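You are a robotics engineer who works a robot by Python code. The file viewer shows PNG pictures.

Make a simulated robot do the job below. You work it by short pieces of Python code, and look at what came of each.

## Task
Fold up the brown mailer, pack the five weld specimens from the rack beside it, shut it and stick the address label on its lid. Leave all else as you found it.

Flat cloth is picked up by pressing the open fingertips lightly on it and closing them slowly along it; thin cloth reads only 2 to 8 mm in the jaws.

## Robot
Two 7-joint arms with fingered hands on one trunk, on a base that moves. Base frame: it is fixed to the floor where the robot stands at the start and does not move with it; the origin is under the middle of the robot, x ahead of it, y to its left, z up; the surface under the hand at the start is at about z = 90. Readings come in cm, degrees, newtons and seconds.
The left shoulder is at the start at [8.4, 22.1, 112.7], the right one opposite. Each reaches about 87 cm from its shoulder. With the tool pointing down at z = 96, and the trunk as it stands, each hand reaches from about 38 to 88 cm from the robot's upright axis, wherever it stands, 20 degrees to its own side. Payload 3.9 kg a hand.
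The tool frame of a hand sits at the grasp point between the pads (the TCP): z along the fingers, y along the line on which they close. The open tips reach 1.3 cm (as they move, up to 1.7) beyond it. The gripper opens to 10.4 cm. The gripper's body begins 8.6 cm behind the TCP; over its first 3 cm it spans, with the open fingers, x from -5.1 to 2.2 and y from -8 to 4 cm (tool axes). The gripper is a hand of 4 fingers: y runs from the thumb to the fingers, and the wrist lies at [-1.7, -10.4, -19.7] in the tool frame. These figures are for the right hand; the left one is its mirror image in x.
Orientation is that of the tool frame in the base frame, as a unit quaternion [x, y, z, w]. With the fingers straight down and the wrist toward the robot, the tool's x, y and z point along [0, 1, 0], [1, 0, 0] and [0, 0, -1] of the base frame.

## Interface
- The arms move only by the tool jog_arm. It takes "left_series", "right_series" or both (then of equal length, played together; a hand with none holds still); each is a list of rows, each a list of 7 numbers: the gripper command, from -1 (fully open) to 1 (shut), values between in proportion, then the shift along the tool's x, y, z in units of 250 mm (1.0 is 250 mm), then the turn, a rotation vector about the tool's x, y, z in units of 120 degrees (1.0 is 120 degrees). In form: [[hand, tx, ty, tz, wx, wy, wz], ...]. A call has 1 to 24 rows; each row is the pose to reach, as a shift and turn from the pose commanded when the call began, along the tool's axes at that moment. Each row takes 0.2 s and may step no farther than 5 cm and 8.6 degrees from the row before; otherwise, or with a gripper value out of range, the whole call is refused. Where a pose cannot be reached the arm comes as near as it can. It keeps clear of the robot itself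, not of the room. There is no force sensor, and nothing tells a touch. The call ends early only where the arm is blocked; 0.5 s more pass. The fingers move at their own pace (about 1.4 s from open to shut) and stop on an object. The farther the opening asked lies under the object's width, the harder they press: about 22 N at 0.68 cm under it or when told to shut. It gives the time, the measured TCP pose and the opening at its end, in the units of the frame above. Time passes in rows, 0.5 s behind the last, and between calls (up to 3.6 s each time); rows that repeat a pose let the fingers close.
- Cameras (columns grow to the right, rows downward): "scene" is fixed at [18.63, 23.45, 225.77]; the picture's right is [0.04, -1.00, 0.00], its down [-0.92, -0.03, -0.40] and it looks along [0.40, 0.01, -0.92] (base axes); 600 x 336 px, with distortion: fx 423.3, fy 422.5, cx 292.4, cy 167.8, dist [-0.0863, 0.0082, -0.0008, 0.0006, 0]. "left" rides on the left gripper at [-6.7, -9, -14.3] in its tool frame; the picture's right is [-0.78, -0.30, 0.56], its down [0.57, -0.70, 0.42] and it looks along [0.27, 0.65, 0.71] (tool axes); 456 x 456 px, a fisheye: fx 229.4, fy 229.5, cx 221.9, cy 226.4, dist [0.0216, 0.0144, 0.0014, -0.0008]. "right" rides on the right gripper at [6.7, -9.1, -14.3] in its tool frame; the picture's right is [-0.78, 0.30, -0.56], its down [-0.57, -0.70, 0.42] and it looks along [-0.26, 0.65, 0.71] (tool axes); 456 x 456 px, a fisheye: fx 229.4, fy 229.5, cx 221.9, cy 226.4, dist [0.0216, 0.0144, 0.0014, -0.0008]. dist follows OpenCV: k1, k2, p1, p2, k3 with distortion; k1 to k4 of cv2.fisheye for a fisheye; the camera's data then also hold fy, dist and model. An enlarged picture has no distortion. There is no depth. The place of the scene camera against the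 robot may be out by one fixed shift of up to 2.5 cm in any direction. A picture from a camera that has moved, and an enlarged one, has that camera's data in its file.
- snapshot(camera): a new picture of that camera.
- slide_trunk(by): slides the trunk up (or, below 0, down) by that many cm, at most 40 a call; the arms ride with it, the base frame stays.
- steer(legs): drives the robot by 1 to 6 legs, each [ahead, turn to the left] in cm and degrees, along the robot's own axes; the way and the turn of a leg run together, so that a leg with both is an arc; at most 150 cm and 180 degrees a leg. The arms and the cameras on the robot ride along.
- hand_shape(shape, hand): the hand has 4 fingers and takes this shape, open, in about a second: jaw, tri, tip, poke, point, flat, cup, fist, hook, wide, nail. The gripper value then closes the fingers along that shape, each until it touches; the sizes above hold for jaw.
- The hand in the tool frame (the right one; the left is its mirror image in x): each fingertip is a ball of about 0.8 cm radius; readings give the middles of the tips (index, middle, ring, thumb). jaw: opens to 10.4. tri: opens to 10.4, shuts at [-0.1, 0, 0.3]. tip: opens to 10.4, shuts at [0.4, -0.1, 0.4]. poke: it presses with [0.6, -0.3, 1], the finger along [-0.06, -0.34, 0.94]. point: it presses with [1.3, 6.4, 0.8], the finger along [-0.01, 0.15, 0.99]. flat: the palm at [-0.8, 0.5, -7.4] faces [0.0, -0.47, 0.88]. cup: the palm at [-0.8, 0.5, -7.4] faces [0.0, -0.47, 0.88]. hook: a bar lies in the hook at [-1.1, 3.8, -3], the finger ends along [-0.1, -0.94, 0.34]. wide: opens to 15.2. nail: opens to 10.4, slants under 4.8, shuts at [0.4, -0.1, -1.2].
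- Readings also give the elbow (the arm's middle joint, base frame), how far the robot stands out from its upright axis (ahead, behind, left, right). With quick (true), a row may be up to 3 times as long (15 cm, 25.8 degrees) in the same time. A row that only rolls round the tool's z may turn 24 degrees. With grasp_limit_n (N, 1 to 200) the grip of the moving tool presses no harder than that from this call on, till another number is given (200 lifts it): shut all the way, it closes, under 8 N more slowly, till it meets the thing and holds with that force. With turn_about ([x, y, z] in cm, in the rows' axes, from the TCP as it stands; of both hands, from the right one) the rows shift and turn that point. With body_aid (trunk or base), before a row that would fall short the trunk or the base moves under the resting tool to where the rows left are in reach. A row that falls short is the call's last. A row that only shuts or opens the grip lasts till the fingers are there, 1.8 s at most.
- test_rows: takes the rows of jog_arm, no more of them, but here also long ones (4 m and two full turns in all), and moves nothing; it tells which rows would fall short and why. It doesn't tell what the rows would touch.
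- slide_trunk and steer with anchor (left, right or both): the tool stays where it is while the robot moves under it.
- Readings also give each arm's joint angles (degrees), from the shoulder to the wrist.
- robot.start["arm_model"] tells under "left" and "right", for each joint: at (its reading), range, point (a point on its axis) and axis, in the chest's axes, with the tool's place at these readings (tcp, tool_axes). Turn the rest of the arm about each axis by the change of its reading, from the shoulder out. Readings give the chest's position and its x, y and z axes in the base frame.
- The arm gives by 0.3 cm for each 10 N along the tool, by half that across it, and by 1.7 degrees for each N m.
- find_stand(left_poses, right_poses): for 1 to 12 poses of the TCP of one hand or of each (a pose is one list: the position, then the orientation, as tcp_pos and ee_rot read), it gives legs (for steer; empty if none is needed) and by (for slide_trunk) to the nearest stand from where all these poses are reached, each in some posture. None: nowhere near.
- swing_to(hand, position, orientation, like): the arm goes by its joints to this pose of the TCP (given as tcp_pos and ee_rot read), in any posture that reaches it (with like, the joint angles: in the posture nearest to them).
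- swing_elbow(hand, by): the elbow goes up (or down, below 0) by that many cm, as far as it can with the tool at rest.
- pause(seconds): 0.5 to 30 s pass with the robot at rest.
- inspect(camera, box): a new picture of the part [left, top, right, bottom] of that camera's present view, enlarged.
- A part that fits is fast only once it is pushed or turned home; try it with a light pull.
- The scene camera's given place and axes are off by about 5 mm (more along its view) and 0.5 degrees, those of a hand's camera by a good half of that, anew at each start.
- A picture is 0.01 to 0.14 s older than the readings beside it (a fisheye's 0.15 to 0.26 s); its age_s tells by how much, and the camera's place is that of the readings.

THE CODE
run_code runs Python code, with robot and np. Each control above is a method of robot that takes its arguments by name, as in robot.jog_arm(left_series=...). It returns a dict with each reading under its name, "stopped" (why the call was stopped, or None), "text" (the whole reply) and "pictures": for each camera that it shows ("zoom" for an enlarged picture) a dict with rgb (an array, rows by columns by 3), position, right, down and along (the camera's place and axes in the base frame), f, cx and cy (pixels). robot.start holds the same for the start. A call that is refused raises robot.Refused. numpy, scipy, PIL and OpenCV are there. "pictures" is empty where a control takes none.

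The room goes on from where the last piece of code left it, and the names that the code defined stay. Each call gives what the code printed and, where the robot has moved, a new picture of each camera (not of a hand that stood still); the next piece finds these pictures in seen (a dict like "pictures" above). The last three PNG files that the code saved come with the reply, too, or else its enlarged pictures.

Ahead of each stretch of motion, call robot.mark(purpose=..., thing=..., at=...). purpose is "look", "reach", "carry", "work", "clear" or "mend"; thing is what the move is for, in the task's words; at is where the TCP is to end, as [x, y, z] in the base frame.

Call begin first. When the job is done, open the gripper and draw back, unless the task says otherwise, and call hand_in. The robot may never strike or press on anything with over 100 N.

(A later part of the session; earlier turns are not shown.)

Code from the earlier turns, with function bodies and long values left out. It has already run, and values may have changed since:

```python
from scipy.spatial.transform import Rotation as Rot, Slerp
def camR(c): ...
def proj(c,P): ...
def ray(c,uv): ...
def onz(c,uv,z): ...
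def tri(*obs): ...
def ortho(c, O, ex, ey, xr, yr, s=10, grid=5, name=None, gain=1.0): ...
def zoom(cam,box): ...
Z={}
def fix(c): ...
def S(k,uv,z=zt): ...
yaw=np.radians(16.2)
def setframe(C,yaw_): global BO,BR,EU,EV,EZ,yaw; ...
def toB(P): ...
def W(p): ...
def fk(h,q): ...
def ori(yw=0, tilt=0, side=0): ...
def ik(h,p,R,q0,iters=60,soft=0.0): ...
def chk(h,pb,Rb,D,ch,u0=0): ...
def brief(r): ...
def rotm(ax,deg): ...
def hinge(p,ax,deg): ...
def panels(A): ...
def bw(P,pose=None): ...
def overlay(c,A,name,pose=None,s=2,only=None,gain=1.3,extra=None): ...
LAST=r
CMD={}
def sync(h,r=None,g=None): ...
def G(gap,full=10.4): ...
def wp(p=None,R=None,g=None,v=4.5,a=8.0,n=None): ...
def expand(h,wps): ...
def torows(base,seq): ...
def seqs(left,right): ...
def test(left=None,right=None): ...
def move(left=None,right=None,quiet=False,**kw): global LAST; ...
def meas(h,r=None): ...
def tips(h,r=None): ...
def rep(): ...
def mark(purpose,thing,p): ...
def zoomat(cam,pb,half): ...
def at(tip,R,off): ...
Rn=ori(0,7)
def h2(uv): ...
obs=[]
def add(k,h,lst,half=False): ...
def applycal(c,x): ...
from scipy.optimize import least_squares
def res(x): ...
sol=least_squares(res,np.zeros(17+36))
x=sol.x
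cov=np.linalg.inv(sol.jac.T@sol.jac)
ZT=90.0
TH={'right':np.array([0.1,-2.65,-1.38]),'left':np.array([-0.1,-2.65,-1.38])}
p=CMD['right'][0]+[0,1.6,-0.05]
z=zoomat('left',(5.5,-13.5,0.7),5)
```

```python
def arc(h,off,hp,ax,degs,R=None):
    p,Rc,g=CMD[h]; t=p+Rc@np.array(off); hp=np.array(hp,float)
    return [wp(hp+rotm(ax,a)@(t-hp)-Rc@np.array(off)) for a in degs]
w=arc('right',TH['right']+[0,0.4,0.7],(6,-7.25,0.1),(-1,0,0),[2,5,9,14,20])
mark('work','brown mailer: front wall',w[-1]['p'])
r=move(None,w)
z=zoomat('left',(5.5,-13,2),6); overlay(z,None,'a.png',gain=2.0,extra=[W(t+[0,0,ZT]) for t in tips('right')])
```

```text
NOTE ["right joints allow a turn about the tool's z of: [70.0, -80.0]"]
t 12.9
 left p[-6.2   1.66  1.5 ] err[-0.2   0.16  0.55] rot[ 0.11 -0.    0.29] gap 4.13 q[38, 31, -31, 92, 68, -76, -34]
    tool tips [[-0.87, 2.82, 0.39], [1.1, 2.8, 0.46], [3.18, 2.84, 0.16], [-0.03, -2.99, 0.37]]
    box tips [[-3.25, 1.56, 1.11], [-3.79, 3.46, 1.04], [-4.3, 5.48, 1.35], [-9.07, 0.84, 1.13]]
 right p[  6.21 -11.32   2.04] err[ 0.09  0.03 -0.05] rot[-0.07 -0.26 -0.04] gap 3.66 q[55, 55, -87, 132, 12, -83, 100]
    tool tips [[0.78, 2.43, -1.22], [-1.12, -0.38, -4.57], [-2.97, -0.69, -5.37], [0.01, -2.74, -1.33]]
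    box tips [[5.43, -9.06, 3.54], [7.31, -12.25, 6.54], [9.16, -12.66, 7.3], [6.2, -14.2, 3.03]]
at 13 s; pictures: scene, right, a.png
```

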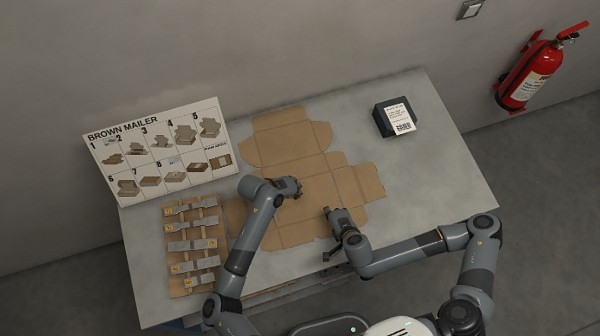

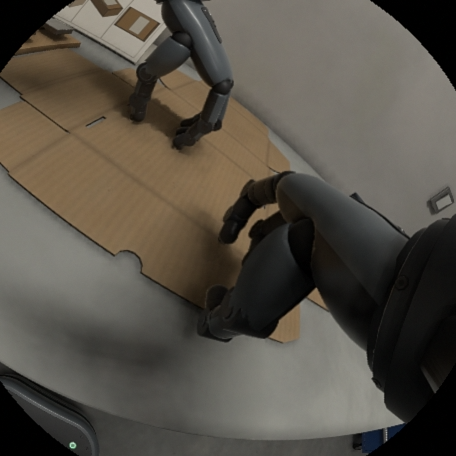

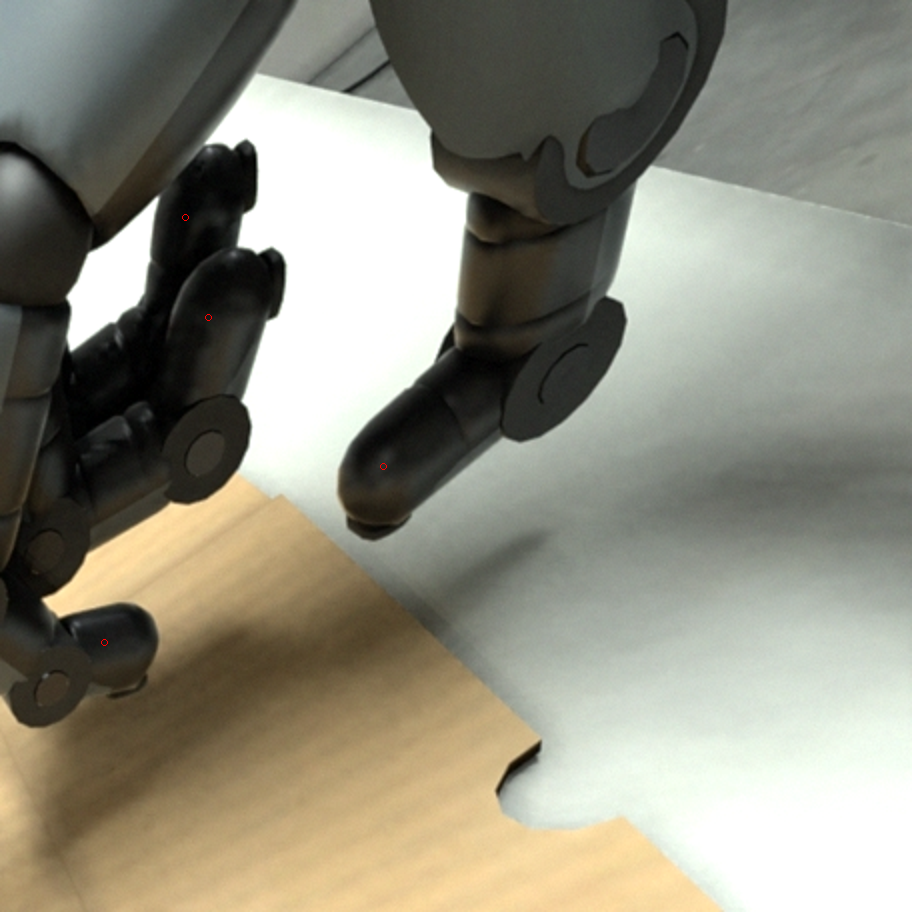

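```python
add('s1','scene',[((27.05,6.8),(472,81)),((27.05,-6.8),(548,290)),((11.115,3.9),(228,186)),((19.2,7.45),(343,101)),((18.3,13.1),(301,22))])
add('s2','scene',[((11.115,-3.9),(325,43)),((11.5,-14.8),(388,222)),((1.1,-14.8),(210,267)),((-1.1,-14.8),(172,276)),((19.2,-7.45),(479,68))])
add('s3','scene',[((-10.65,29.1),(115,174)),((10.65,29.1),(418,107)),((17.1,26.1),(521,123)),((-17.1,26.1),(30,233))])
add('a','scene',[((-11.115,-3.9),(604,369)),((-11.115,3.9),(567,220)),((11.115,-3.9),(1049,260)),((11.115,3.9),(1003,115)),((-19.2,-7.45),(454,482)),((-19.2,7.45),(389,193)),((-11.5,-14.8),(652,590))],True)
def res(x):
    cal={'left':x[:6],'right':x[6:12],'scene':x[17:23]}; du,dv,dy,dz,sc_=x[12:17]; nz=x[23:].reshape(-1,6); out=[]
    grp={'x1':0,'x3':0,'x2':1,'l1':2,'l2':2,'r1':3,'b':4,'c':5}
    for k,h,pm,uv in obs:
        c=applycal(Z[k],cal[h]+(nz[grp[k]] if k in grp else 0)); P=bw([pm[0]*(1+sc_),pm[1]*(1+sc_),0.2+dz],[du,dv,dy])
        d=ray(c,uv); q=P-c['position']; out+=list((q-d*(d@q))/0.05)
    out+=list(x[:12]/0.3)+list(x[23:]/0.09)+[sc_/0.01,dz/0.05]+list(x[17:20]/2)+list(x[20:23]/0.4)
    return np.array(out)
sol=least_squares(res,np.zeros(23+36)); x=sol.x; print(x[:6],x[6:12],x[12:17]*[1,1,1,1,100],x[17:23],np.sqrt(np.mean(sol.fun**2)))
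CAL={'left':x[:6].copy(),'right':x[6:12].copy(),'scene':x[17:23].copy()}; SC=1+x[16]; POSE=list(x[12:15])
def fix(c,name=None):
    if c.get('fixed'): return c
    if name is None:
        if c['position'][2]>200: name='scene'
        else: name=min(['left','right'],key=lambda h:np.linalg.norm(np.array(LAST[h+'_tcp_pos'])+Rot.from_quat(LAST[h+'_ee_rot']).as_matrix()@[6.7 if h=='right' else -6.7,-9,-14.3]-c['position']))
    c=applycal(c,CAL[name]); c['fixed']=True; return c
def bw(P,pose=None):
    pose=POSE if pose is None else pose
    return W((np.asarray(P,float)*SC)@rotm([0,0,1],pose[2]).T+[pose[0],pose[1],ZT])
def cur(cam): return fix(robot.snapshot(camera=cam)['pictures'][cam],cam)
def zoomat(cam,pb,half):
    c=cur(cam)
    P=W(np.array(pb,float)+[0,0,ZT]); uv=proj(c,P); d=np.linalg.norm(P-c['position']); hp=half/d*c['f']
    H,Wd=c['rgb'].shape[:2]; hx=hp*Wd/H
    box=[max(0,uv[0]-hx),max(0,uv[1]-hp),min(Wd,uv[0]+hx),min(H,uv[1]+hp)]
    return fix(zoom(cam,box),cam)
zs=zoomat('scene',(5,0,0),19); overlay(zs,{},'a.png')
zr=zoomat('right',(-3,-12,0),9); overlay(zr,{},'b.png')
```

```text
[-0.21 -0.2  -0.06 -0.29 -0.03  0.19] [ 0.11  0.23 -0.02 -0.12 -0.16 -0.16] [-0.08  0.22  0.11 -0.01  0.82] [ 1.64  0.53 -0.83 -0.    0.23 -0.1 ] 0.7134539138159478
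at 13 s; pictures: a.png, b.png
```

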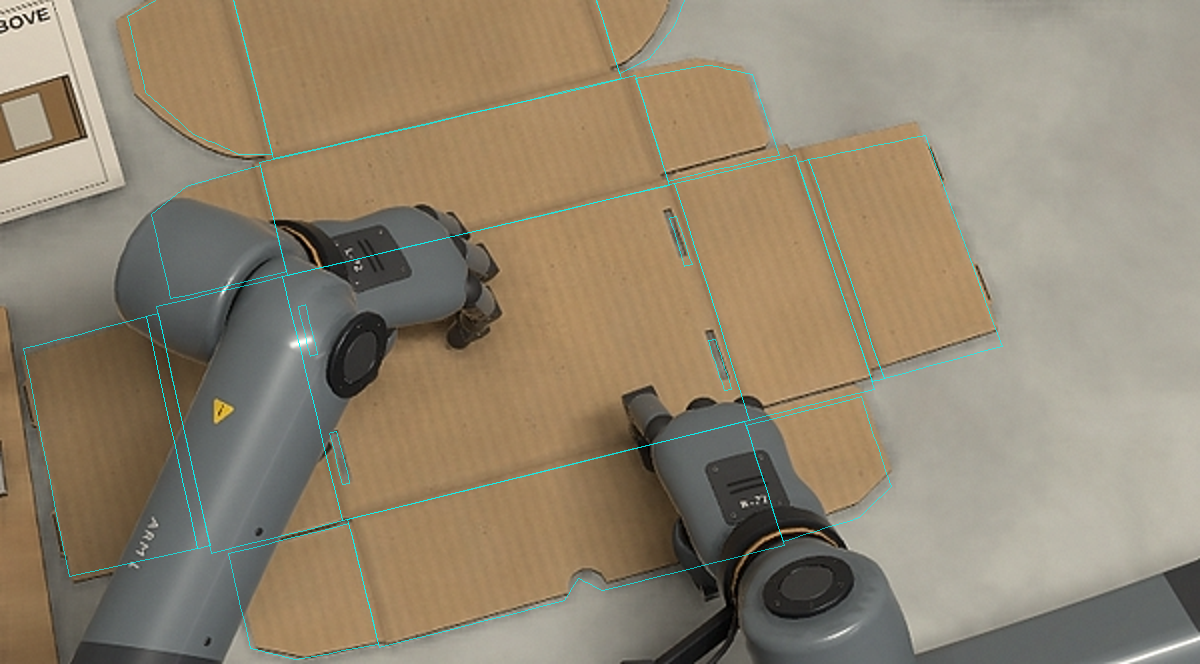

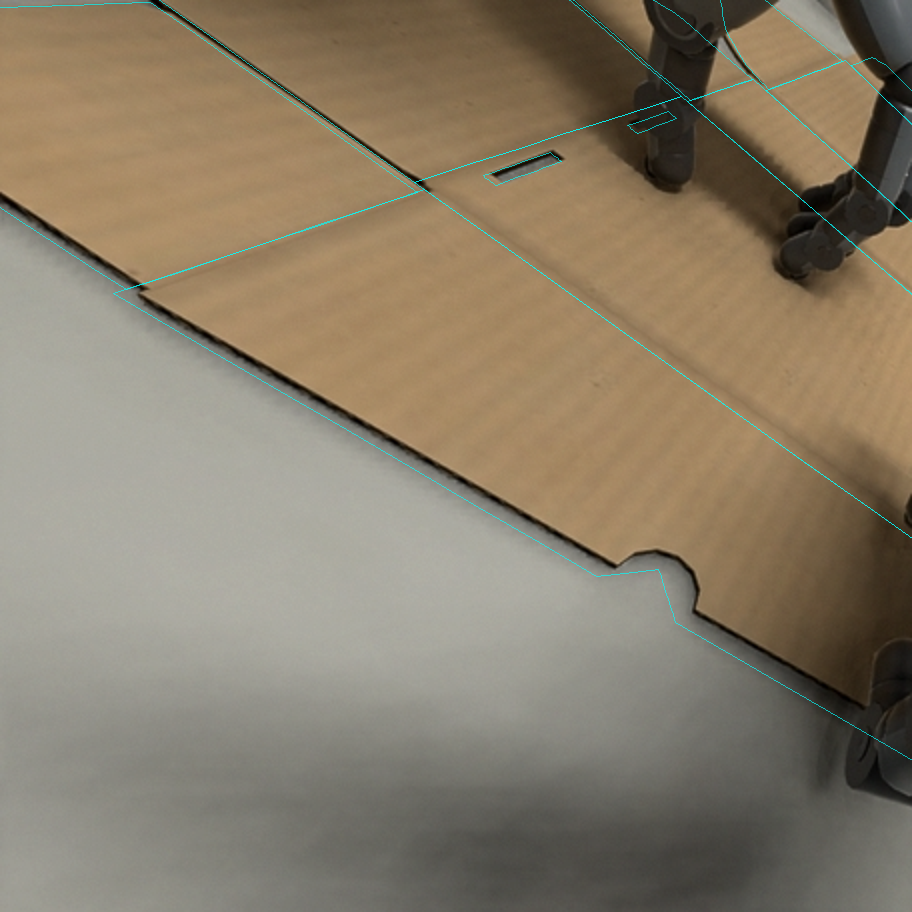

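```python
def fitm(ob,A,free,pose=None,fitpose=True,half=True,prior=None):
    pose=list(POSE if pose is None else pose); A=dict(A)
    def f(x):
        A2=dict(A); A2.update(zip(free,x[3:])); Pn=panels(A2); ps=x[:3] if fitpose else pose; out=[]
        for c,n,i,uv in ob:
            pm=Pn[n].mean(0) if i is None else Pn[n][i]
            d=ray(c,h2(uv) if half else uv); q=bw(pm,ps)-c['position']; out+=list(q-d*(d@q))
        return np.r_[out,1e-3*(x[:3]-pose),2e-4*(x[3:]-[A.get(k,0) for k in free])]
    s=least_squares(f,np.r_[pose,[A.get(k,0.) for k in free]]); A.update({k:round(float(v),1) for k,v in zip(free,s.x[3:])})
    print('pose',s.x[:3],{k:A[k] for k in free},'res',np.round(np.linalg.norm(s.fun[:3*len(ob)].reshape(-1,3),axis=1),2)); return list(s.x[:3]),A
POSE,A=fitm([(zs,'slotr1',None,(674,230)),(zs,'slotr-1',None,(716,353)),(zs,'Ir',1,(997,329)),(zs,'Ir',2,(917,123)),(zs,'Il',1,(74,583)),(zs,'Dl',4,(116,21)),(zs,'F',6,(386,646)),(zs,'F',3,(607,582))],{},['F'])
ze=zoomat('scene',(3,-22,0),16)
I=ortho(ze,W([0,0,ZT]),EU,EV,(-26,32),(-30,-16),s=20,grid=2,name='a.png',gain=1.3)
ortho(cur('right'),W([0,0,ZT]),EU,EV,(-26,32),(-30,-16),s=20,grid=2,name='b.png',gain=1.3)
```

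```text
pose [-0.14  0.56  1.62] {'F': 0.2} res [0.13 0.12 0.04 0.18 0.06 0.01 0.06 0.04]
at 13 s; pictures: a.png, b.png
```

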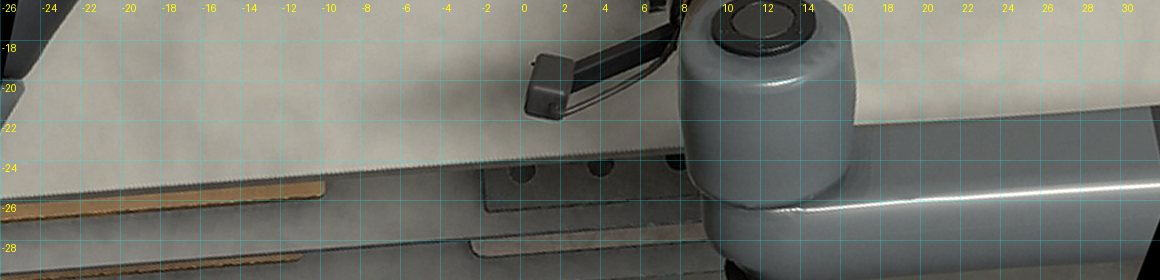

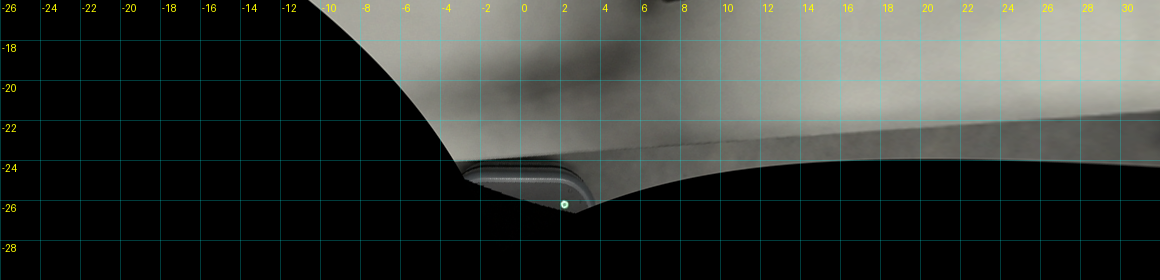

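```python
def shape(s,h):
    global LAST
    LAST=robot.hand_shape(shape=s,hand=h); CMD[h][2]=-1.0
    print(s,h,LAST[h+'_fingertips'],LAST[h+'_finger_gap'],LAST['stopped'])
mark('reach','brown mailer',(15,0.8,1.15))
r=move([wp((-6,1.5,1.2))],[wp((15,0.8,4.0),ori(5),v=4)],quiet=True)
shape('jaw','right')
r=move(None,[wp((15,0.8,2.0),g=G(9),n=2),wp((15,0.8,1.1),n=2)])
```

```text
NOTE ["left joints allow a turn about the tool's z of: [90.0, -120.0]", "right joints allow a turn about the tool's z of: [120.0, -210.0]"]
jaw right [[1.24, 5.58, 0.41], [-1.01, 5.63, 0.29], [-3.41, 5.43, 0.24], [0.01, -5.79, 0.22]] 9.29 None
NOTE ["right joints allow a turn about the tool's z of: [120.0, -40.0]"]
t 17.2
 left p[-6.04  1.47  1.67] err[-0.04 -0.03  0.47] rot[0.12 0.11 0.4 ] gap 3.74 q[38, 31, -31, 92, 68, -76, -34]
    tool tips [[-0.89, 2.68, 0.38], [1.1, 2.8, 0.46], [3.18, 2.84, 0.16], [-0.09, -2.77, 0.33]]
    box tips [[-3.22, 1.32, 1.28], [-3.63, 3.27, 1.21], [-4.14, 5.29, 1.51], [-8.68, 0.64, 1.34]]
 right p[15.22  1.09  1.45] err[0.22 0.29 0.35] rot[ 0.56 -0.14 -0.05] gap 9.08 q[59, 63, -81, 113, 34, -56, 78]
    tool tips [[1.12, 5.14, 0.52], [-1.17, 5.45, 0.29], [-3.44, 5.28, -0.08], [-0.02, -5.42, 0.27]]
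    box tips [[13.66, 6.12, 0.98], [15.92, 6.62, 1.22], [18.19, 6.64, 1.59], [15.71, -4.31, 1.13]]
at 17 s; pictures: scene, right, left
```

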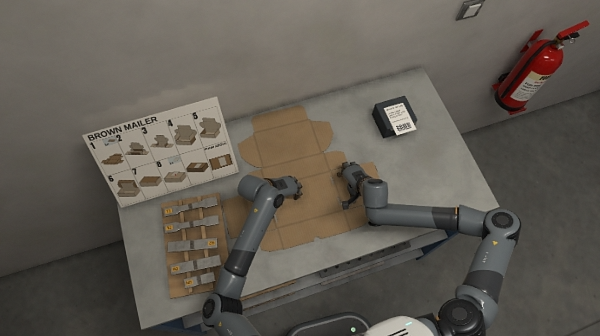

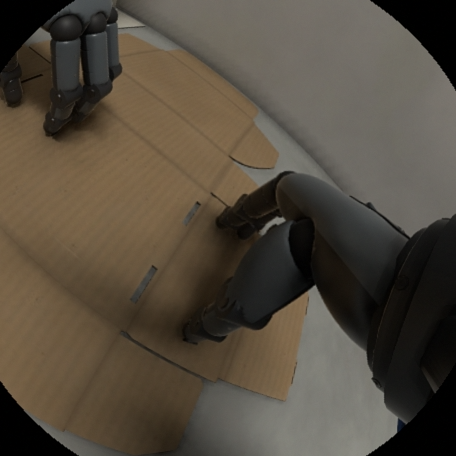

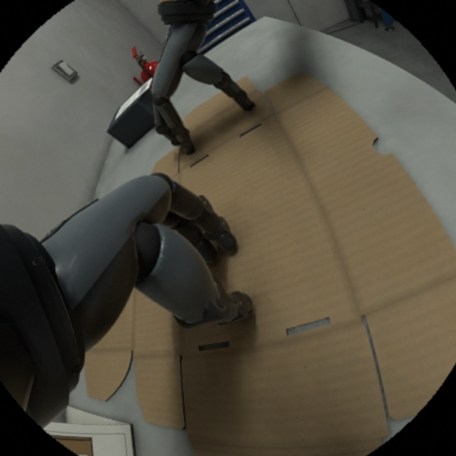

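```python
def rigid(h,p0,p1,**k):
    Rz=rotm([0,0,1],p1[2]-p0[2]); p,R,g=CMD[h]
    return wp(Rz@(p-[p0[0],p0[1],0])+[p1[0],p1[1],0],Rz@R,**k)
P1=[4.5,-6.0,4.35]
L=[rigid('left',POSE,P1,v=1.6)];Rr=[rigid('right',POSE,P1,n=5)];L[0]['n']=5;L[0]['v']=4
mark('carry','brown mailer',Rr[0]['p'])
r=move(L,Rr)
zs=zoomat('scene',(5,-6,0),19); overlay(zs,{},'a.png',pose=P1)
```

```text
NOTE ["left joints allow a turn about the tool's z of: [170.0, -120.0]", "right joints allow a turn about the tool's z of: [110.0, -40.0]"]
t 18.7
 left p[-1.57 -5.19  1.53] err[-0.17  0.16  0.33] rot[ 0.12 -0.23  0.05] gap 3.36 q[30, 31, -35, 108, 58, -75, -20]
    tool tips [[-0.9, 2.37, 0.33], [1.09, 2.56, 0.33], [3.18, 2.84, 0.16], [0.04, -1.97, 0.19]]
    box tips [[0.96, -5.32, 1.21], [0.53, -3.36, 1.21], [0.16, -1.29, 1.38], [-3.46, -5.75, 1.33]]
 right p[19.57 -4.9   1.4 ] err[-0.04  0.14  0.3 ] rot[ 1.04 -0.16 -0.05] gap 9.28 q[54, 78, -82, 126, 28, -51, 79]
    tool tips [[1.17, 4.82, 0.64], [-1.06, 5.6, 0.41], [-3.44, 5.28, -0.08], [-0.09, -4.31, 0.52]]
    box tips [[17.77, -0.27, 0.84], [19.87, 0.8, 1.09], [22.27, 0.79, 1.59], [20.23, -9.15, 0.8]]
at 19 s; pictures: scene, right, left, a.png
```

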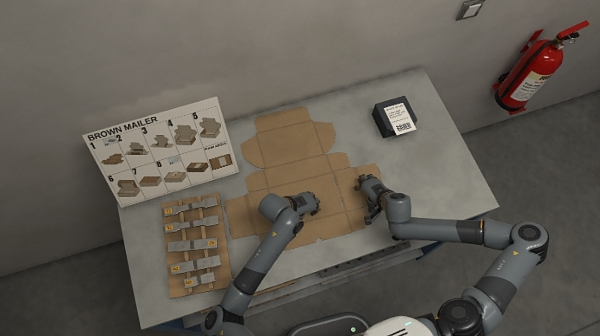

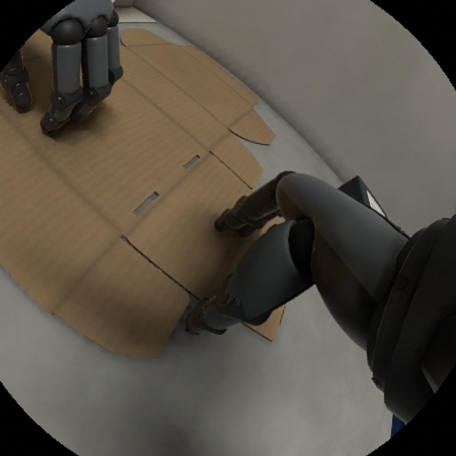

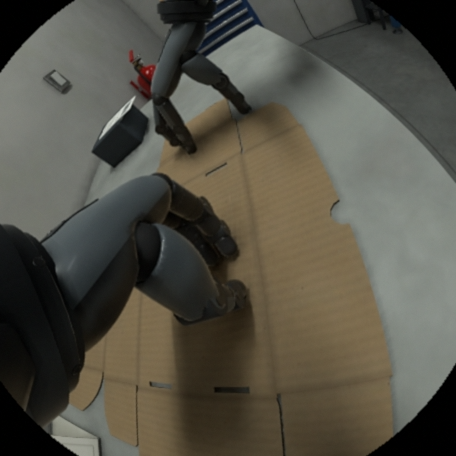

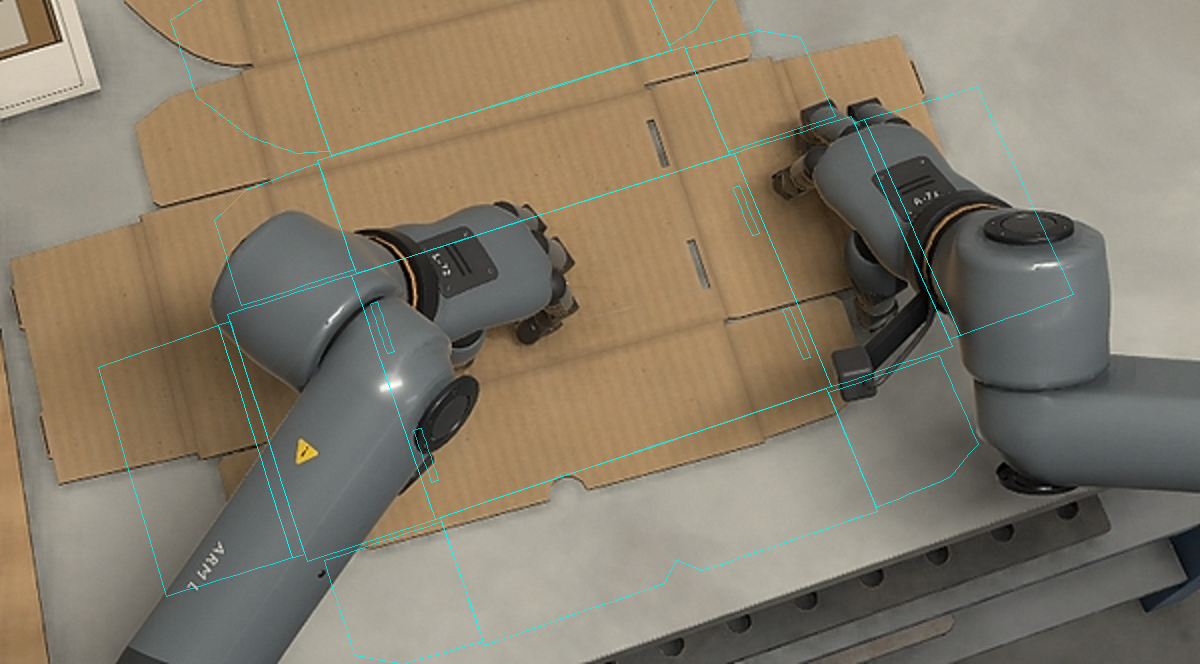

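```python
POSE,A=fitm([(zs,'slotr1',None,(657,143)),(zs,'slotr-1',None,(698,264)),(zs,'Ir',2,(896,36)),(zs,'Il',1,(58,484)),(zs,'Il',2,(10,258)),(zs,'F',3,(587,488)),(zs,'F',5,(549,498))],{},[])
def bp(p,pose=None):  # box coordinates -> working frame
    pose=POSE if pose is None else pose
    return (np.array(p,float)*[SC,SC,1])@rotm([0,0,1],pose[2]).T+[pose[0],pose[1],0]
FM={'right':np.array([-1.1,2.8,0.46]),'left':np.array([1.1,2.8,0.46])}
RL=ori(-8,-7); RR=ori(8,-7)
pl=at(bp((-24.0,7.9,0.75)),RL,FM['left']); pr=at(bp((24.0,7.9,0.75)),RR,FM['right']); print(pl,pr)
up=np.array([0,0,1.])
L=[wp(CMD['left'][0]+[-1,1,2.5]),wp(pl+2.5*up,RL,G(4)),wp(pl+0.6*up),wp(pl,n=2)]
Rr=[wp(CMD['right'][0]+[0,0.5,2.5]),wp(pr+2.5*up,RR,G(4),n=9),wp(pr+0.6*up),wp(pr,n=2)]
P1=[1.5,-19.5,4.35]
Rz=rotm([0,0,1],P1[2]-POSE[2])
pl1=at(bp((-24.0,6.8,0.75),P1),Rz@RL,FM['left']); pr1=at(bp((24.0,6.8,0.75),P1),Rz@RR,FM['right'])
test(L+[wp(pl1,Rz@RL)],Rr+[wp(pr1,Rz@RR)])
```

```text
pose [0.45 0.05 0.98] {} res [0.05 0.02 0.13 0.05 0.06 0.08 0.1 ]
[-23.17   4.75   1.55] [23.8   5.58  1.55]
18 rows: every row is in reach
left fingertips at the last pose, as now bent (base frame): [[44.6, 34.7, 91.0], [44.4, 36.7, 90.9], [44.3, 38.8, 91.2], [40.2, 34.7, 91.6]]
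right fingertips at the last pose, as now bent (base frame): [[62.5, -5.7, 90.3], [64.3, -7.3, 90.4], [65.1, -9.4, 90.9], [55.0, -10.9, 91.5]]
at 19 s; pictures: scene
```

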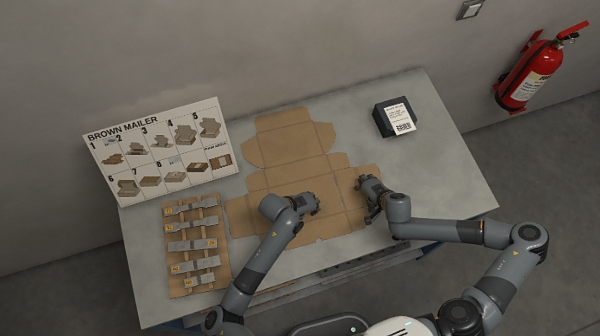

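```python
def move(left=None,right=None,quiet=False,**kw):
    global LAST
    Sq,n=seqs(left,right)
    k=int(np.ceil(n/24)); cuts=np.linspace(0,n,k+1).round().astype(int)
    for a,b in zip(cuts[:-1],cuts[1:]):
        r=robot.jog_arm(**{h+'_series':torows(CMD[h],Sq[h][a:b]) for h in Sq},**kw); LAST=r
        for h in Sq: CMD[h]=list(Sq[h][b-1])
        extra=[l for l in r['text'].split('\n') if not any(l.startswith(x) for x in ['clock','left_','right_','trunk travel','robot x','stands out','chest ','left joints allow','right joints allow'])]
        if extra: print('NOTE',extra)
        if r['stopped']: print('STOPPED',r['stopped']); rep(); raise RuntimeError('stopped')
    if not quiet: rep()
    return r
pl=at(bp((-23.5,8.0,0.8)),RL,FM['left']); pr=at(bp((23.8,8.0,0.8)),RR,FM['right'])
L=[wp(CMD['left'][0]+[-1,1,2.5]),wp(pl+2.5*up,RL,G(4),n=9),wp(pl+0.6*up),wp(pl,n=2)]
Rr=[wp(CMD['right'][0]+[0,0.5,2.5]),wp(pr+2.5*up,RR,G(4),n=9),wp(pr+0.6*up),wp(pr,n=2)]
mark('mend','brown mailer',pr)
r=move(L,Rr)
Pm=[1.0,-9.0,2.6]; Rz=rotm([0,0,1],Pm[2]-POSE[2])
pl1=at(bp((-23.5,6.8,0.8),Pm),Rz@RL,FM['left']); pr1=at(bp((23.8,6.8,0.8),Pm),Rz@RR,FM['right'])
mark('carry','brown mailer',pr1)
r=move([wp(pl+[0,-1.5,0],n=2),wp(pl1,Rz@RL,n=5)],[wp(pr+[0,-1.5,0],n=2),wp(pr1,Rz@RR,n=5)])
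zs=zoomat('scene',(2,-6,0),20); overlay(zs,{},'a.png',pose=Pm)
```

```text
t 21.8
 left p[-22.77   4.88   1.7 ] err[-0.11  0.02  0.1 ] rot[ 0.08 -0.08 -0.11] gap 4.11 q[28, 37, -23, 98, 34, -79, 24]
    tool tips [[-0.87, 2.82, 0.4], [1.11, 2.68, 0.41], [3.18, 2.84, 0.16], [-0.02, -2.75, 0.29]]
    box tips [[-21.52, 7.48, 0.96], [-23.5, 7.62, 0.97], [-25.53, 8.1, 1.2], [-23.14, 2.14, 1.74]]
 right p[23.61  5.85  1.67] err[0.01 0.18 0.07] rot[ 0.18 -0.17 -0.18] gap 3.96 q[67, 67, -83, 100, 59, -48, 53]
    tool tips [[0.88, 2.78, 0.43], [-1.09, 2.81, 0.41], [-3.2, 2.83, -0.01], [0.04, -2.85, 0.23]]
    box tips [[22.37, 8.42, 0.91], [24.32, 8.72, 0.93], [26.4, 9.07, 1.35], [23.96, 3.02, 1.78]]
t 23.7
 left p[-22.15  -6.01   1.75] err[0.04 0.05 0.15] rot[ 0.16 -0.05  0.38] gap 3.91 q[9, 41, -19, 122, 28, -85, 32]
    tool tips [[-0.92, 2.65, 0.38], [1.11, 2.68, 0.41], [3.18, 2.84, 0.16], [0.03, -2.71, 0.26]]
    box tips [[-20.97, -3.53, 1.06], [-22.98, -3.29, 1.02], [-25.02, -2.89, 1.25], [-22.47, -8.71, 1.81]]
 right p[24.   -3.74  1.63] err[-0.03  0.2   0.03] rot[ 0.33 -0.08 -0.3 ] gap 3.79 q[60, 81, -82, 122, 48, -48, 63]
    tool tips [[0.92, 2.75, 0.5], [-1.09, 2.81, 0.41], [-3.2, 2.83, -0.01], [0.04, -2.85, 0.23]]
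    box tips [[22.66, -1.25, 0.81], [24.63, -0.85, 0.9], [26.7, -0.44, 1.32], [24.42, -6.56, 1.73]]
at 24 s; pictures: scene, right, left, a.png
```

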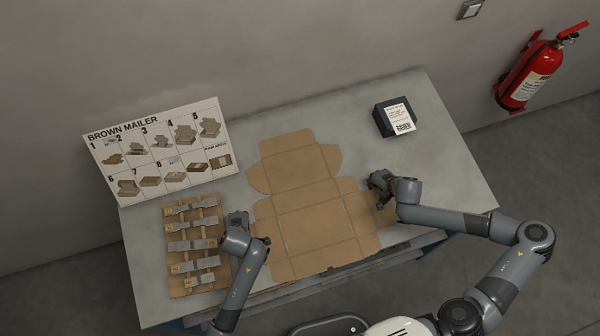

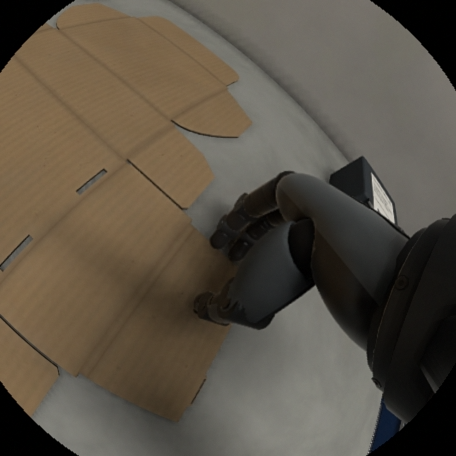

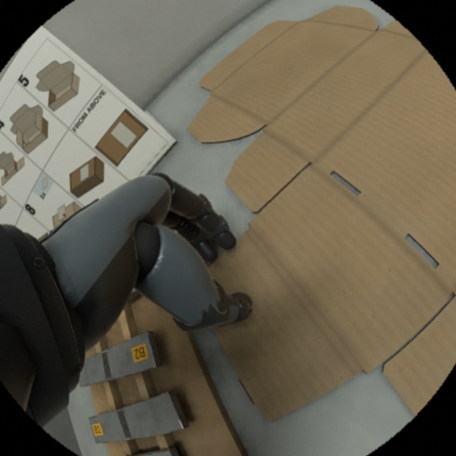

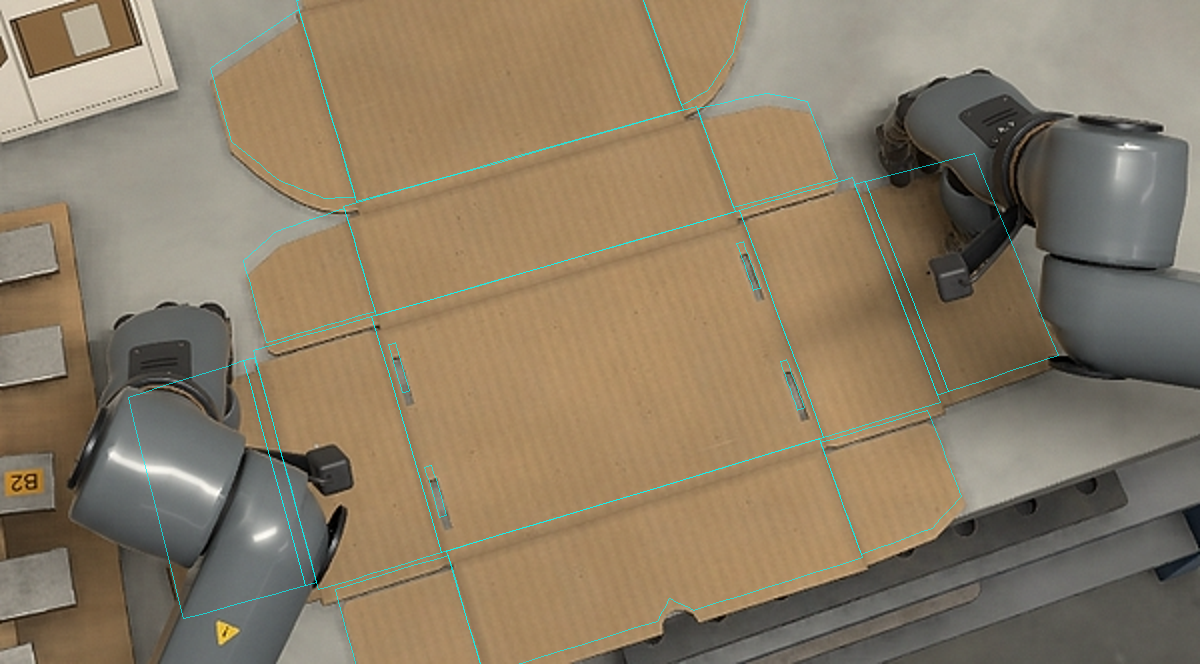

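```python
Pm=[1.0,-9.6,2.6]; P1=[1.5,-19.5,4.35]
L=[rigid('left',Pm,P1,n=5)];Rr=[rigid('right',Pm,P1,n=5)]
mark('carry','brown mailer',Rr[0]['p'])
L+=[wp(),wp(L[0]['p']+[0.5,0.5,2.0]),wp(L[0]['p']+[3,1,6.0])];Rr+=[wp(),wp(Rr[0]['p']+[0,0.5,2.0]),wp(Rr[0]['p']+[-2,1,6.0])]
r=move(L,Rr)
zs=zoomat('scene',(2,-15,0),20); overlay(zs,{},'a.png',pose=P1)
```

```text
t 26.7
 left p[-18.71 -15.61   7.58] err[ 0.07  0.05 -0.02] rot[-0.06  0.17  0.09] gap 3.97 q[1, 34, -18, 144, 20, -102, 35]
    tool tips [[-0.92, 2.65, 0.38], [1.11, 2.68, 0.41], [3.18, 2.84, 0.16], [-0.01, -2.85, 0.28]]
    box tips [[-17.59, -13.11, 6.87], [-19.61, -12.92, 6.85], [-21.66, -12.57, 7.08], [-18.93, -18.46, 7.65]]
 right p[ 22.48 -11.88   7.56] err[ 0.13  0.25 -0.04] rot[-0.1 -0.2 -0.3] gap 4.02 q[60, 96, -79, 142, 50, -52, 66]
    tool tips [[1.01, 2.82, 0.33], [-1.09, 2.81, 0.41], [-3.2, 2.83, -0.01], [0.04, -2.85, 0.23]]
    box tips [[20.96, -9.37, 6.88], [23.02, -8.98, 6.81], [25.08, -8.51, 7.23], [22.99, -14.69, 7.69]]
at 27 s; pictures: scene, right, left, a.png
```

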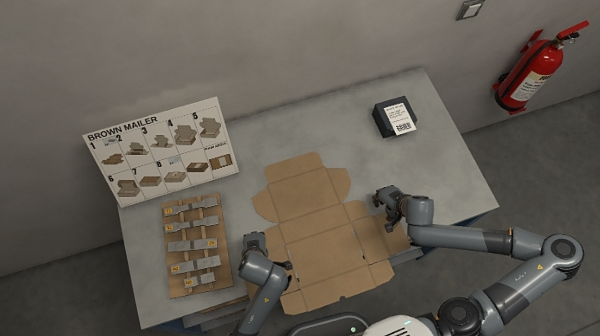

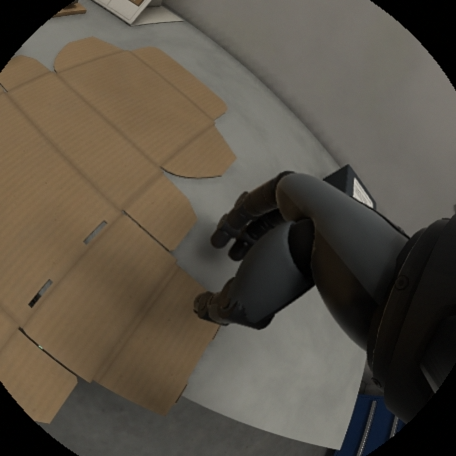

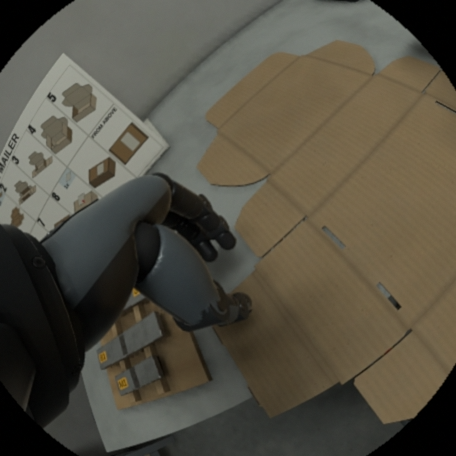

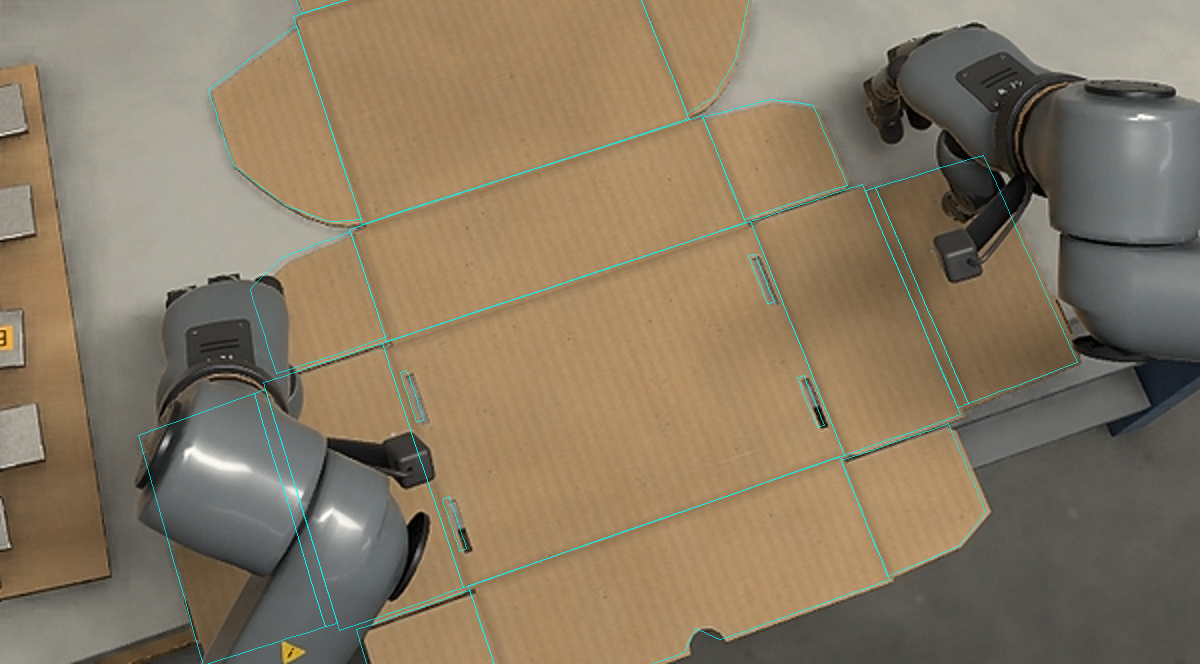

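```python
POSE,A=fitm([(zs,'slotr1',None,(763,281)),(zs,'slotr-1',None,(814,403)),(zs,'slotl1',None,(414,400)),(zs,'slotl-1',None,(458,527)),(zs,'Dl',4,(208,92)),(zs,'Ir',1,(1078,364)),(zs,'F',3,(727,641))],{},[],pose=P1)
F0=(BO.copy(),yaw)
def reframe():
    global POSE
    old={h:(W(CMD[h][0]),BR@CMD[h][1]) for h in CMD}
    setframe(W([POSE[0],POSE[1],0]),yaw+np.radians(POSE[2])); POSE=[0,0,0]
    for h in CMD: CMD[h][0]=toB(old[h][0]); CMD[h][1]=BR.T@old[h][1]
EDGE=[W([u,-23.85+0.076*u,0]) for u in (-30,30)]
reframe(); print([toB(e) for e in EDGE])
mark('reach','brown mailer: front wall',CMD['right'][0])
LAST=robot.steer(legs=[[-18,4.6]],anchor='both'); print(LAST['stopped'],LAST['robot x, y, heading'],toB(list(LAST['robot x, y, heading'][:2])+[0]),np.degrees(yaw),LAST['chest position']); rep()
```

```text
pose [  1.61 -19.68   4.63] {} res [0.04 0.04 0.04 0.02 0.12 0.13 0.17]
[array([-32.03,  -3.88,   0.  ]), array([28.14, -4.18,  0.  ])]
None [-7.76, -3.99, 20.8] [ -5.03 -56.3    0.  ] 21.031368836664434 [-7.67, -4.28, 123.01]
t 31.1
 left p[-19.84   5.78   7.55] err[ 0.17  0.13 -0.05] rot[-0.09  0.03  0.35] gap 3.97 q[34, 26, -23, 102, 27, -92, 28]
    tool tips [[-0.92, 2.65, 0.38], [1.11, 2.68, 0.41], [3.18, 2.84, 0.16], [-0.01, -2.85, 0.28]]
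    box tips [[-18.53, 8.19, 6.85], [-20.53, 8.53, 6.81], [-22.54, 9.03, 7.04], [-20.27, 2.95, 7.62]]
 right p[21.34  6.13  7.58] err[ 0.07  0.28 -0.02] rot[ 0.02 -0.35  0.13] gap 4.02 q[69, 76, -79, 107, 66, -52, 49]
    tool tips [[1.01, 2.82, 0.33], [-1.09, 2.81, 0.41], [-3.2, 2.83, -0.01], [0.04, -2.85, 0.23]]
    box tips [[20.02, 8.75, 6.9], [22.1, 8.98, 6.84], [24.19, 9.3, 7.26], [21.65, 3.29, 7.7]]
at 31 s; pictures: scene
```

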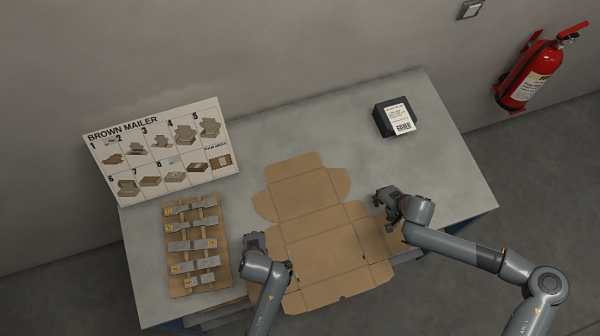

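```python
def trim(h,f=0.7):
    p,R=meas(h); CMD[h][0]=CMD[h][0]+f*(p-CMD[h][0]); CMD[h][1]=Rot.from_rotvec(f*Rot.from_matrix(R@CMD[h][1].T).as_rotvec()).as_matrix()@CMD[h][1]
trim('left');trim('right')
def about(p,R,hp,ax,deg,**k):
    M=rotm(ax,deg); hp=np.array(hp,float); return wp(hp+M@(np.array(p,float)-hp),M@R,**k)
RH=ori(0,1.5); PH=np.array([-3,-0.6,1.1])
L=[wp(PH+[0,0,2.2],RH,-1,n=6),wp(PH+[0,0,0.6]),wp(PH)]+[about(PH,RH,(0,-4.03,0),(1,0,0),a) for a in (2,5,9,13,16,18)]
test(L)
mark('work','brown mailer: back wall',L[-1]['p'])
r=move(L)
zr=zoomat('right',(10,15,3),17); overlay(zr,None,'a.png')
```

```text
14 rows: every row is in reach
left fingertips at the last pose, as now bent (base frame): [[47.3, 14.1, 92.6], [46.6, 16.0, 92.6], [45.8, 17.9, 93.0], [42.1, 13.1, 90.9]]
t 34.4
 left p[-3.   -1.08  2.22] err[0.   0.02 0.11] rot[-0.34  0.16  0.07] gap 9.98 q[23, 17, -54, 106, -22, -78, 65]
    tool tips [[-1.21, 5.9, 0.33], [1.13, 5.98, 0.39], [3.53, 6.0, 0.11], [0.03, -6.0, 0.19]]
    box tips [[-1.79, 4.6, 3.84], [-4.13, 4.69, 3.82], [-6.53, 4.62, 4.09], [-3.03, -6.69, 0.07]]
 right p[21.33  6.09  7.59] err[0.01 0.05 0.  ] rot[ 0.01 -0.1   0.04] gap 4.02 q[69, 76, -79, 107, 66, -52, 49]
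    tool tips [[1.01, 2.82, 0.33], [-1.09, 2.81, 0.41], [-3.2, 2.83, -0.01], [0.04, -2.85, 0.23]]
    box tips [[20.0, 8.71, 6.91], [22.09, 8.94, 6.85], [24.17, 9.27, 7.27], [21.63, 3.25, 7.71]]
at 34 s; pictures: scene, left, a.png
```

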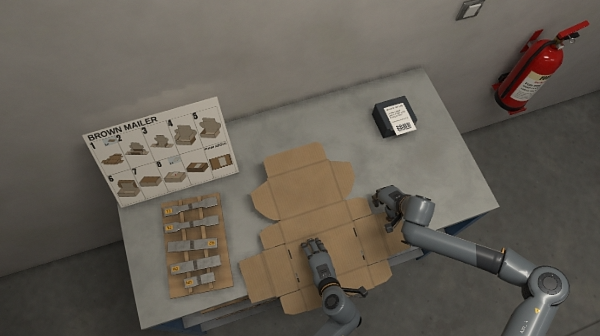

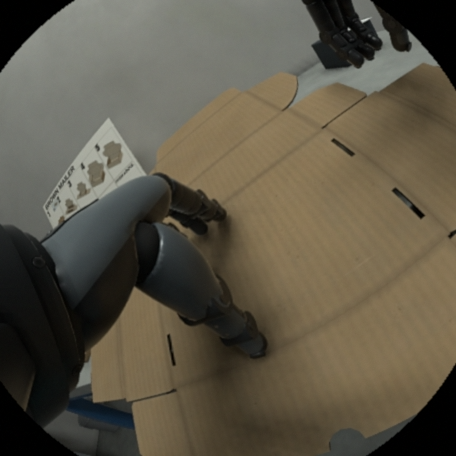

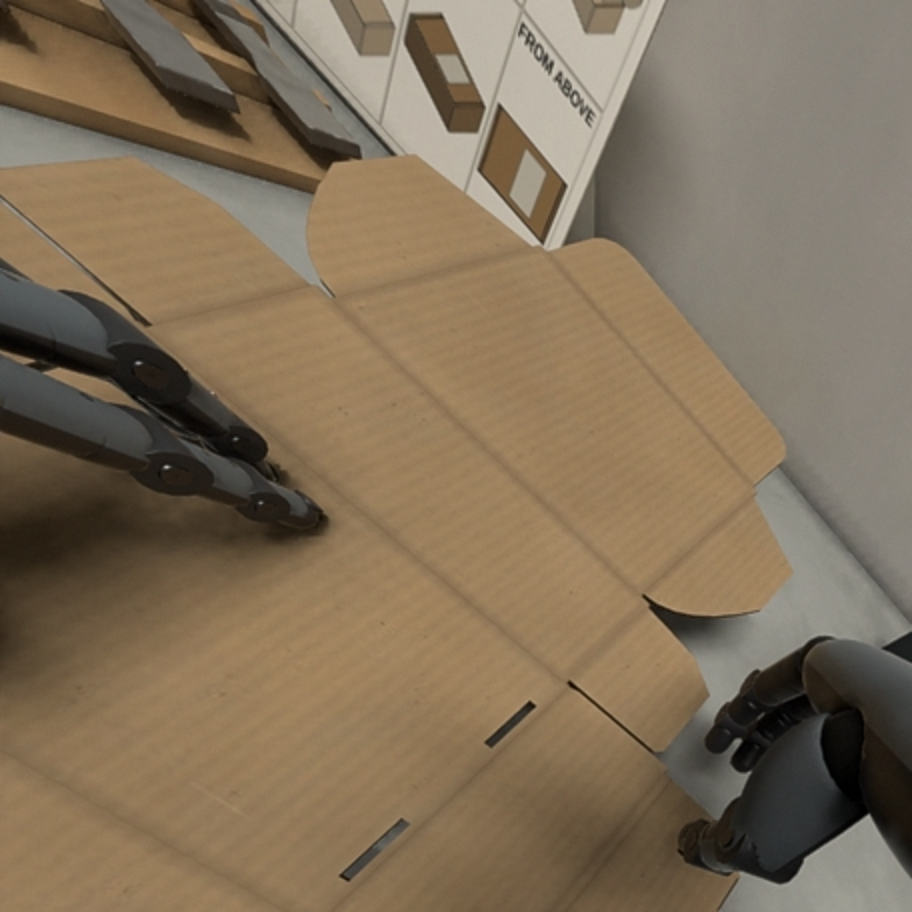

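```python
_panels=panels
def panels(A):
    out=_panels(A); t=A.get('pitch',0)
    if t:
        T=hinge([0,-4.03,0],[1,0,0],t)
        out={k:P@T[:3,:3].T+T[:3,3] for k,P in out.items()}
    return out
ps,A=fitm([(zr,'slotr1',None,(511,723)),(zr,'slotr-1',None,(375,849)),(zr,'Dr',4,(793,571)),(zr,'Dr',3,(759,611)),(zr,'Dl',4,(415,154)),(zr,'Dl',3,(331,162)),(zr,'EBr',1,(657,753)),(zr,'EBr',2,(709,694)),(zr,'L',2,(754,492)),(zr,'L',3,(540,246))],{'pitch':18},['pitch','B','L'])
for k in ['Dr','EBr','Ir','L']: print(k,np.round(bp(panels(A)[k],ps),1).tolist())
overlay(zr,A,'a.png',pose=ps)
```

```text
pose [-0.    0.01 -0.3 ] {'pitch': 15.8, 'B': 0.9, 'L': -3.7} res [0.03 0.09 0.18 0.12 0.03 0.05 0.11 0.05 0.13 0.06]
Dr [[10.8, 14.4, 5.5], [12.7, 14.8, 5.6], [15.1, 16.7, 6.0], [17.3, 20.0, 6.8], [17.4, 25.1, 8.0], [10.9, 27.5, 8.5]]
EBr [[11.6, 7.2, 3.4], [18.5, 7.2, 3.4], [18.5, 12.4, 4.9], [16.2, 13.6, 5.3], [11.7, 13.9, 5.4]]
Ir [[20.0, -7.1, -0.6], [27.2, -6.9, -0.6], [27.3, 6.3, 3.1], [20.1, 6.5, 3.2]]
L [[-10.7, 14.2, 5.4], [10.8, 14.1, 5.4], [10.9, 28.1, 8.6], [-10.6, 28.2, 8.6]]
at 34 s; pictures: a.png
```

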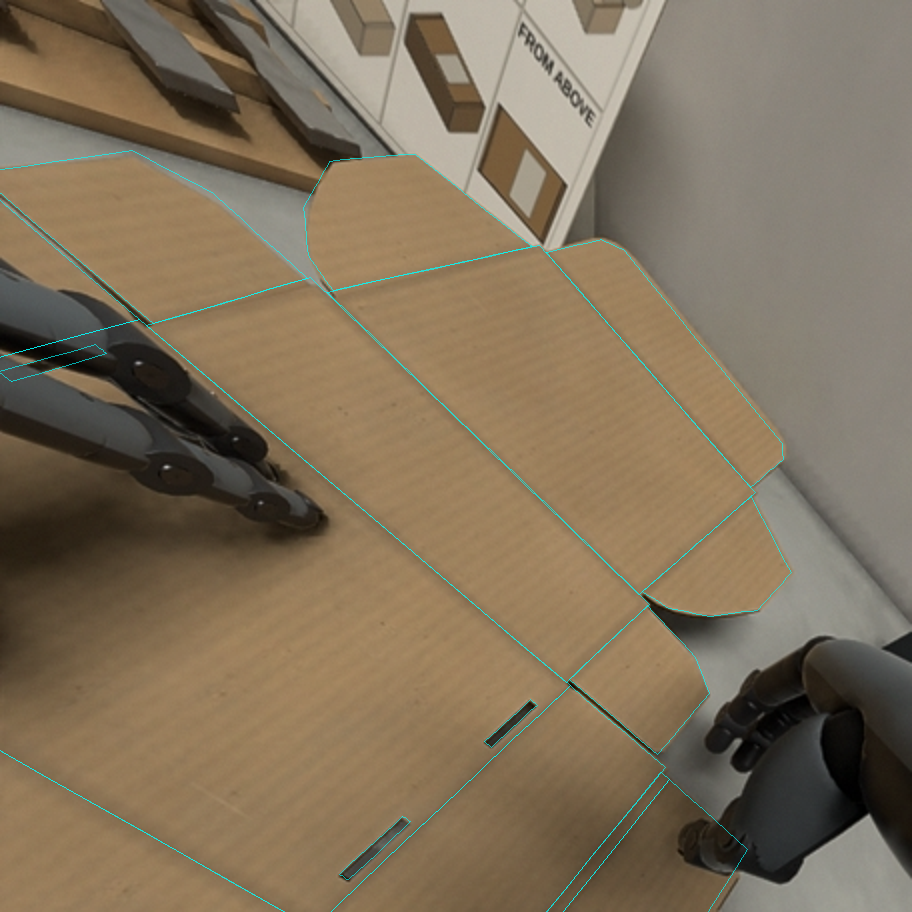

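```python
Rr=[wp((23.5,14,9.5),ori(0,4)),wp((23.5,21.8,6.0),ori(-5,8))]
test(None,Rr+[wp((15.2,22.3,5.5),ori(-5,8))])
mark('reach','brown mailer: back wall',Rr[-1]['p'])
r=move(None,Rr,quiet=True)
shape('hook','right'); rep()
zl=zoomat('left',(20,21,9),10); overlay(zl,None,'a.png',gain=1.8,extra=[W(t+[0,0,ZT]) for t in tips('right')])
```

```text
6 rows: every row is in reach
right fingertips at the last pose, as now bent (base frame): [[75.4, 7.0, 95.6], [75.9, 5.1, 95.6], [76.4, 3.1, 96.0], [70.2, 4.6, 94.9]]
hook right [[1.09, 3.53, -1.54], [-1.19, 4.08, -0.68], [-3.34, 3.31, -1.48], [5.0, 4.8, -4.15]] 4.0 None
t 37.3
 left p[-2.95 -1.13  2.22] err[ 0.05 -0.03  0.11] rot[-0.41  0.25  0.08] gap 9.63 q[22, 17, -54, 106, -22, -78, 65]
    tool tips [[-1.21, 5.9, 0.33], [1.13, 5.98, 0.39], [3.53, 6.0, 0.11], [0.01, -5.92, 0.09]]
    box tips [[-1.74, 4.55, 3.83], [-4.08, 4.64, 3.81], [-6.48, 4.57, 4.09], [-2.96, -6.7, 0.2]]
 right p[23.51 21.79  5.92] err[ 0.01 -0.01 -0.08] rot[0.13 0.07 0.12] gap 4.0 q[68, 54, -79, 71, 50, -40, 58]
    tool tips [[1.09, 3.53, -1.54], [-1.19, 4.08, -0.68], [-3.34, 3.31, -1.48], [5.0, 4.8, -4.15]]
    box tips [[22.7, 25.15, 7.94], [25.03, 25.62, 7.17], [27.1, 24.56, 7.85], [18.89, 26.36, 10.71]]
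at 38 s; pictures: scene, right, left, a.png
```

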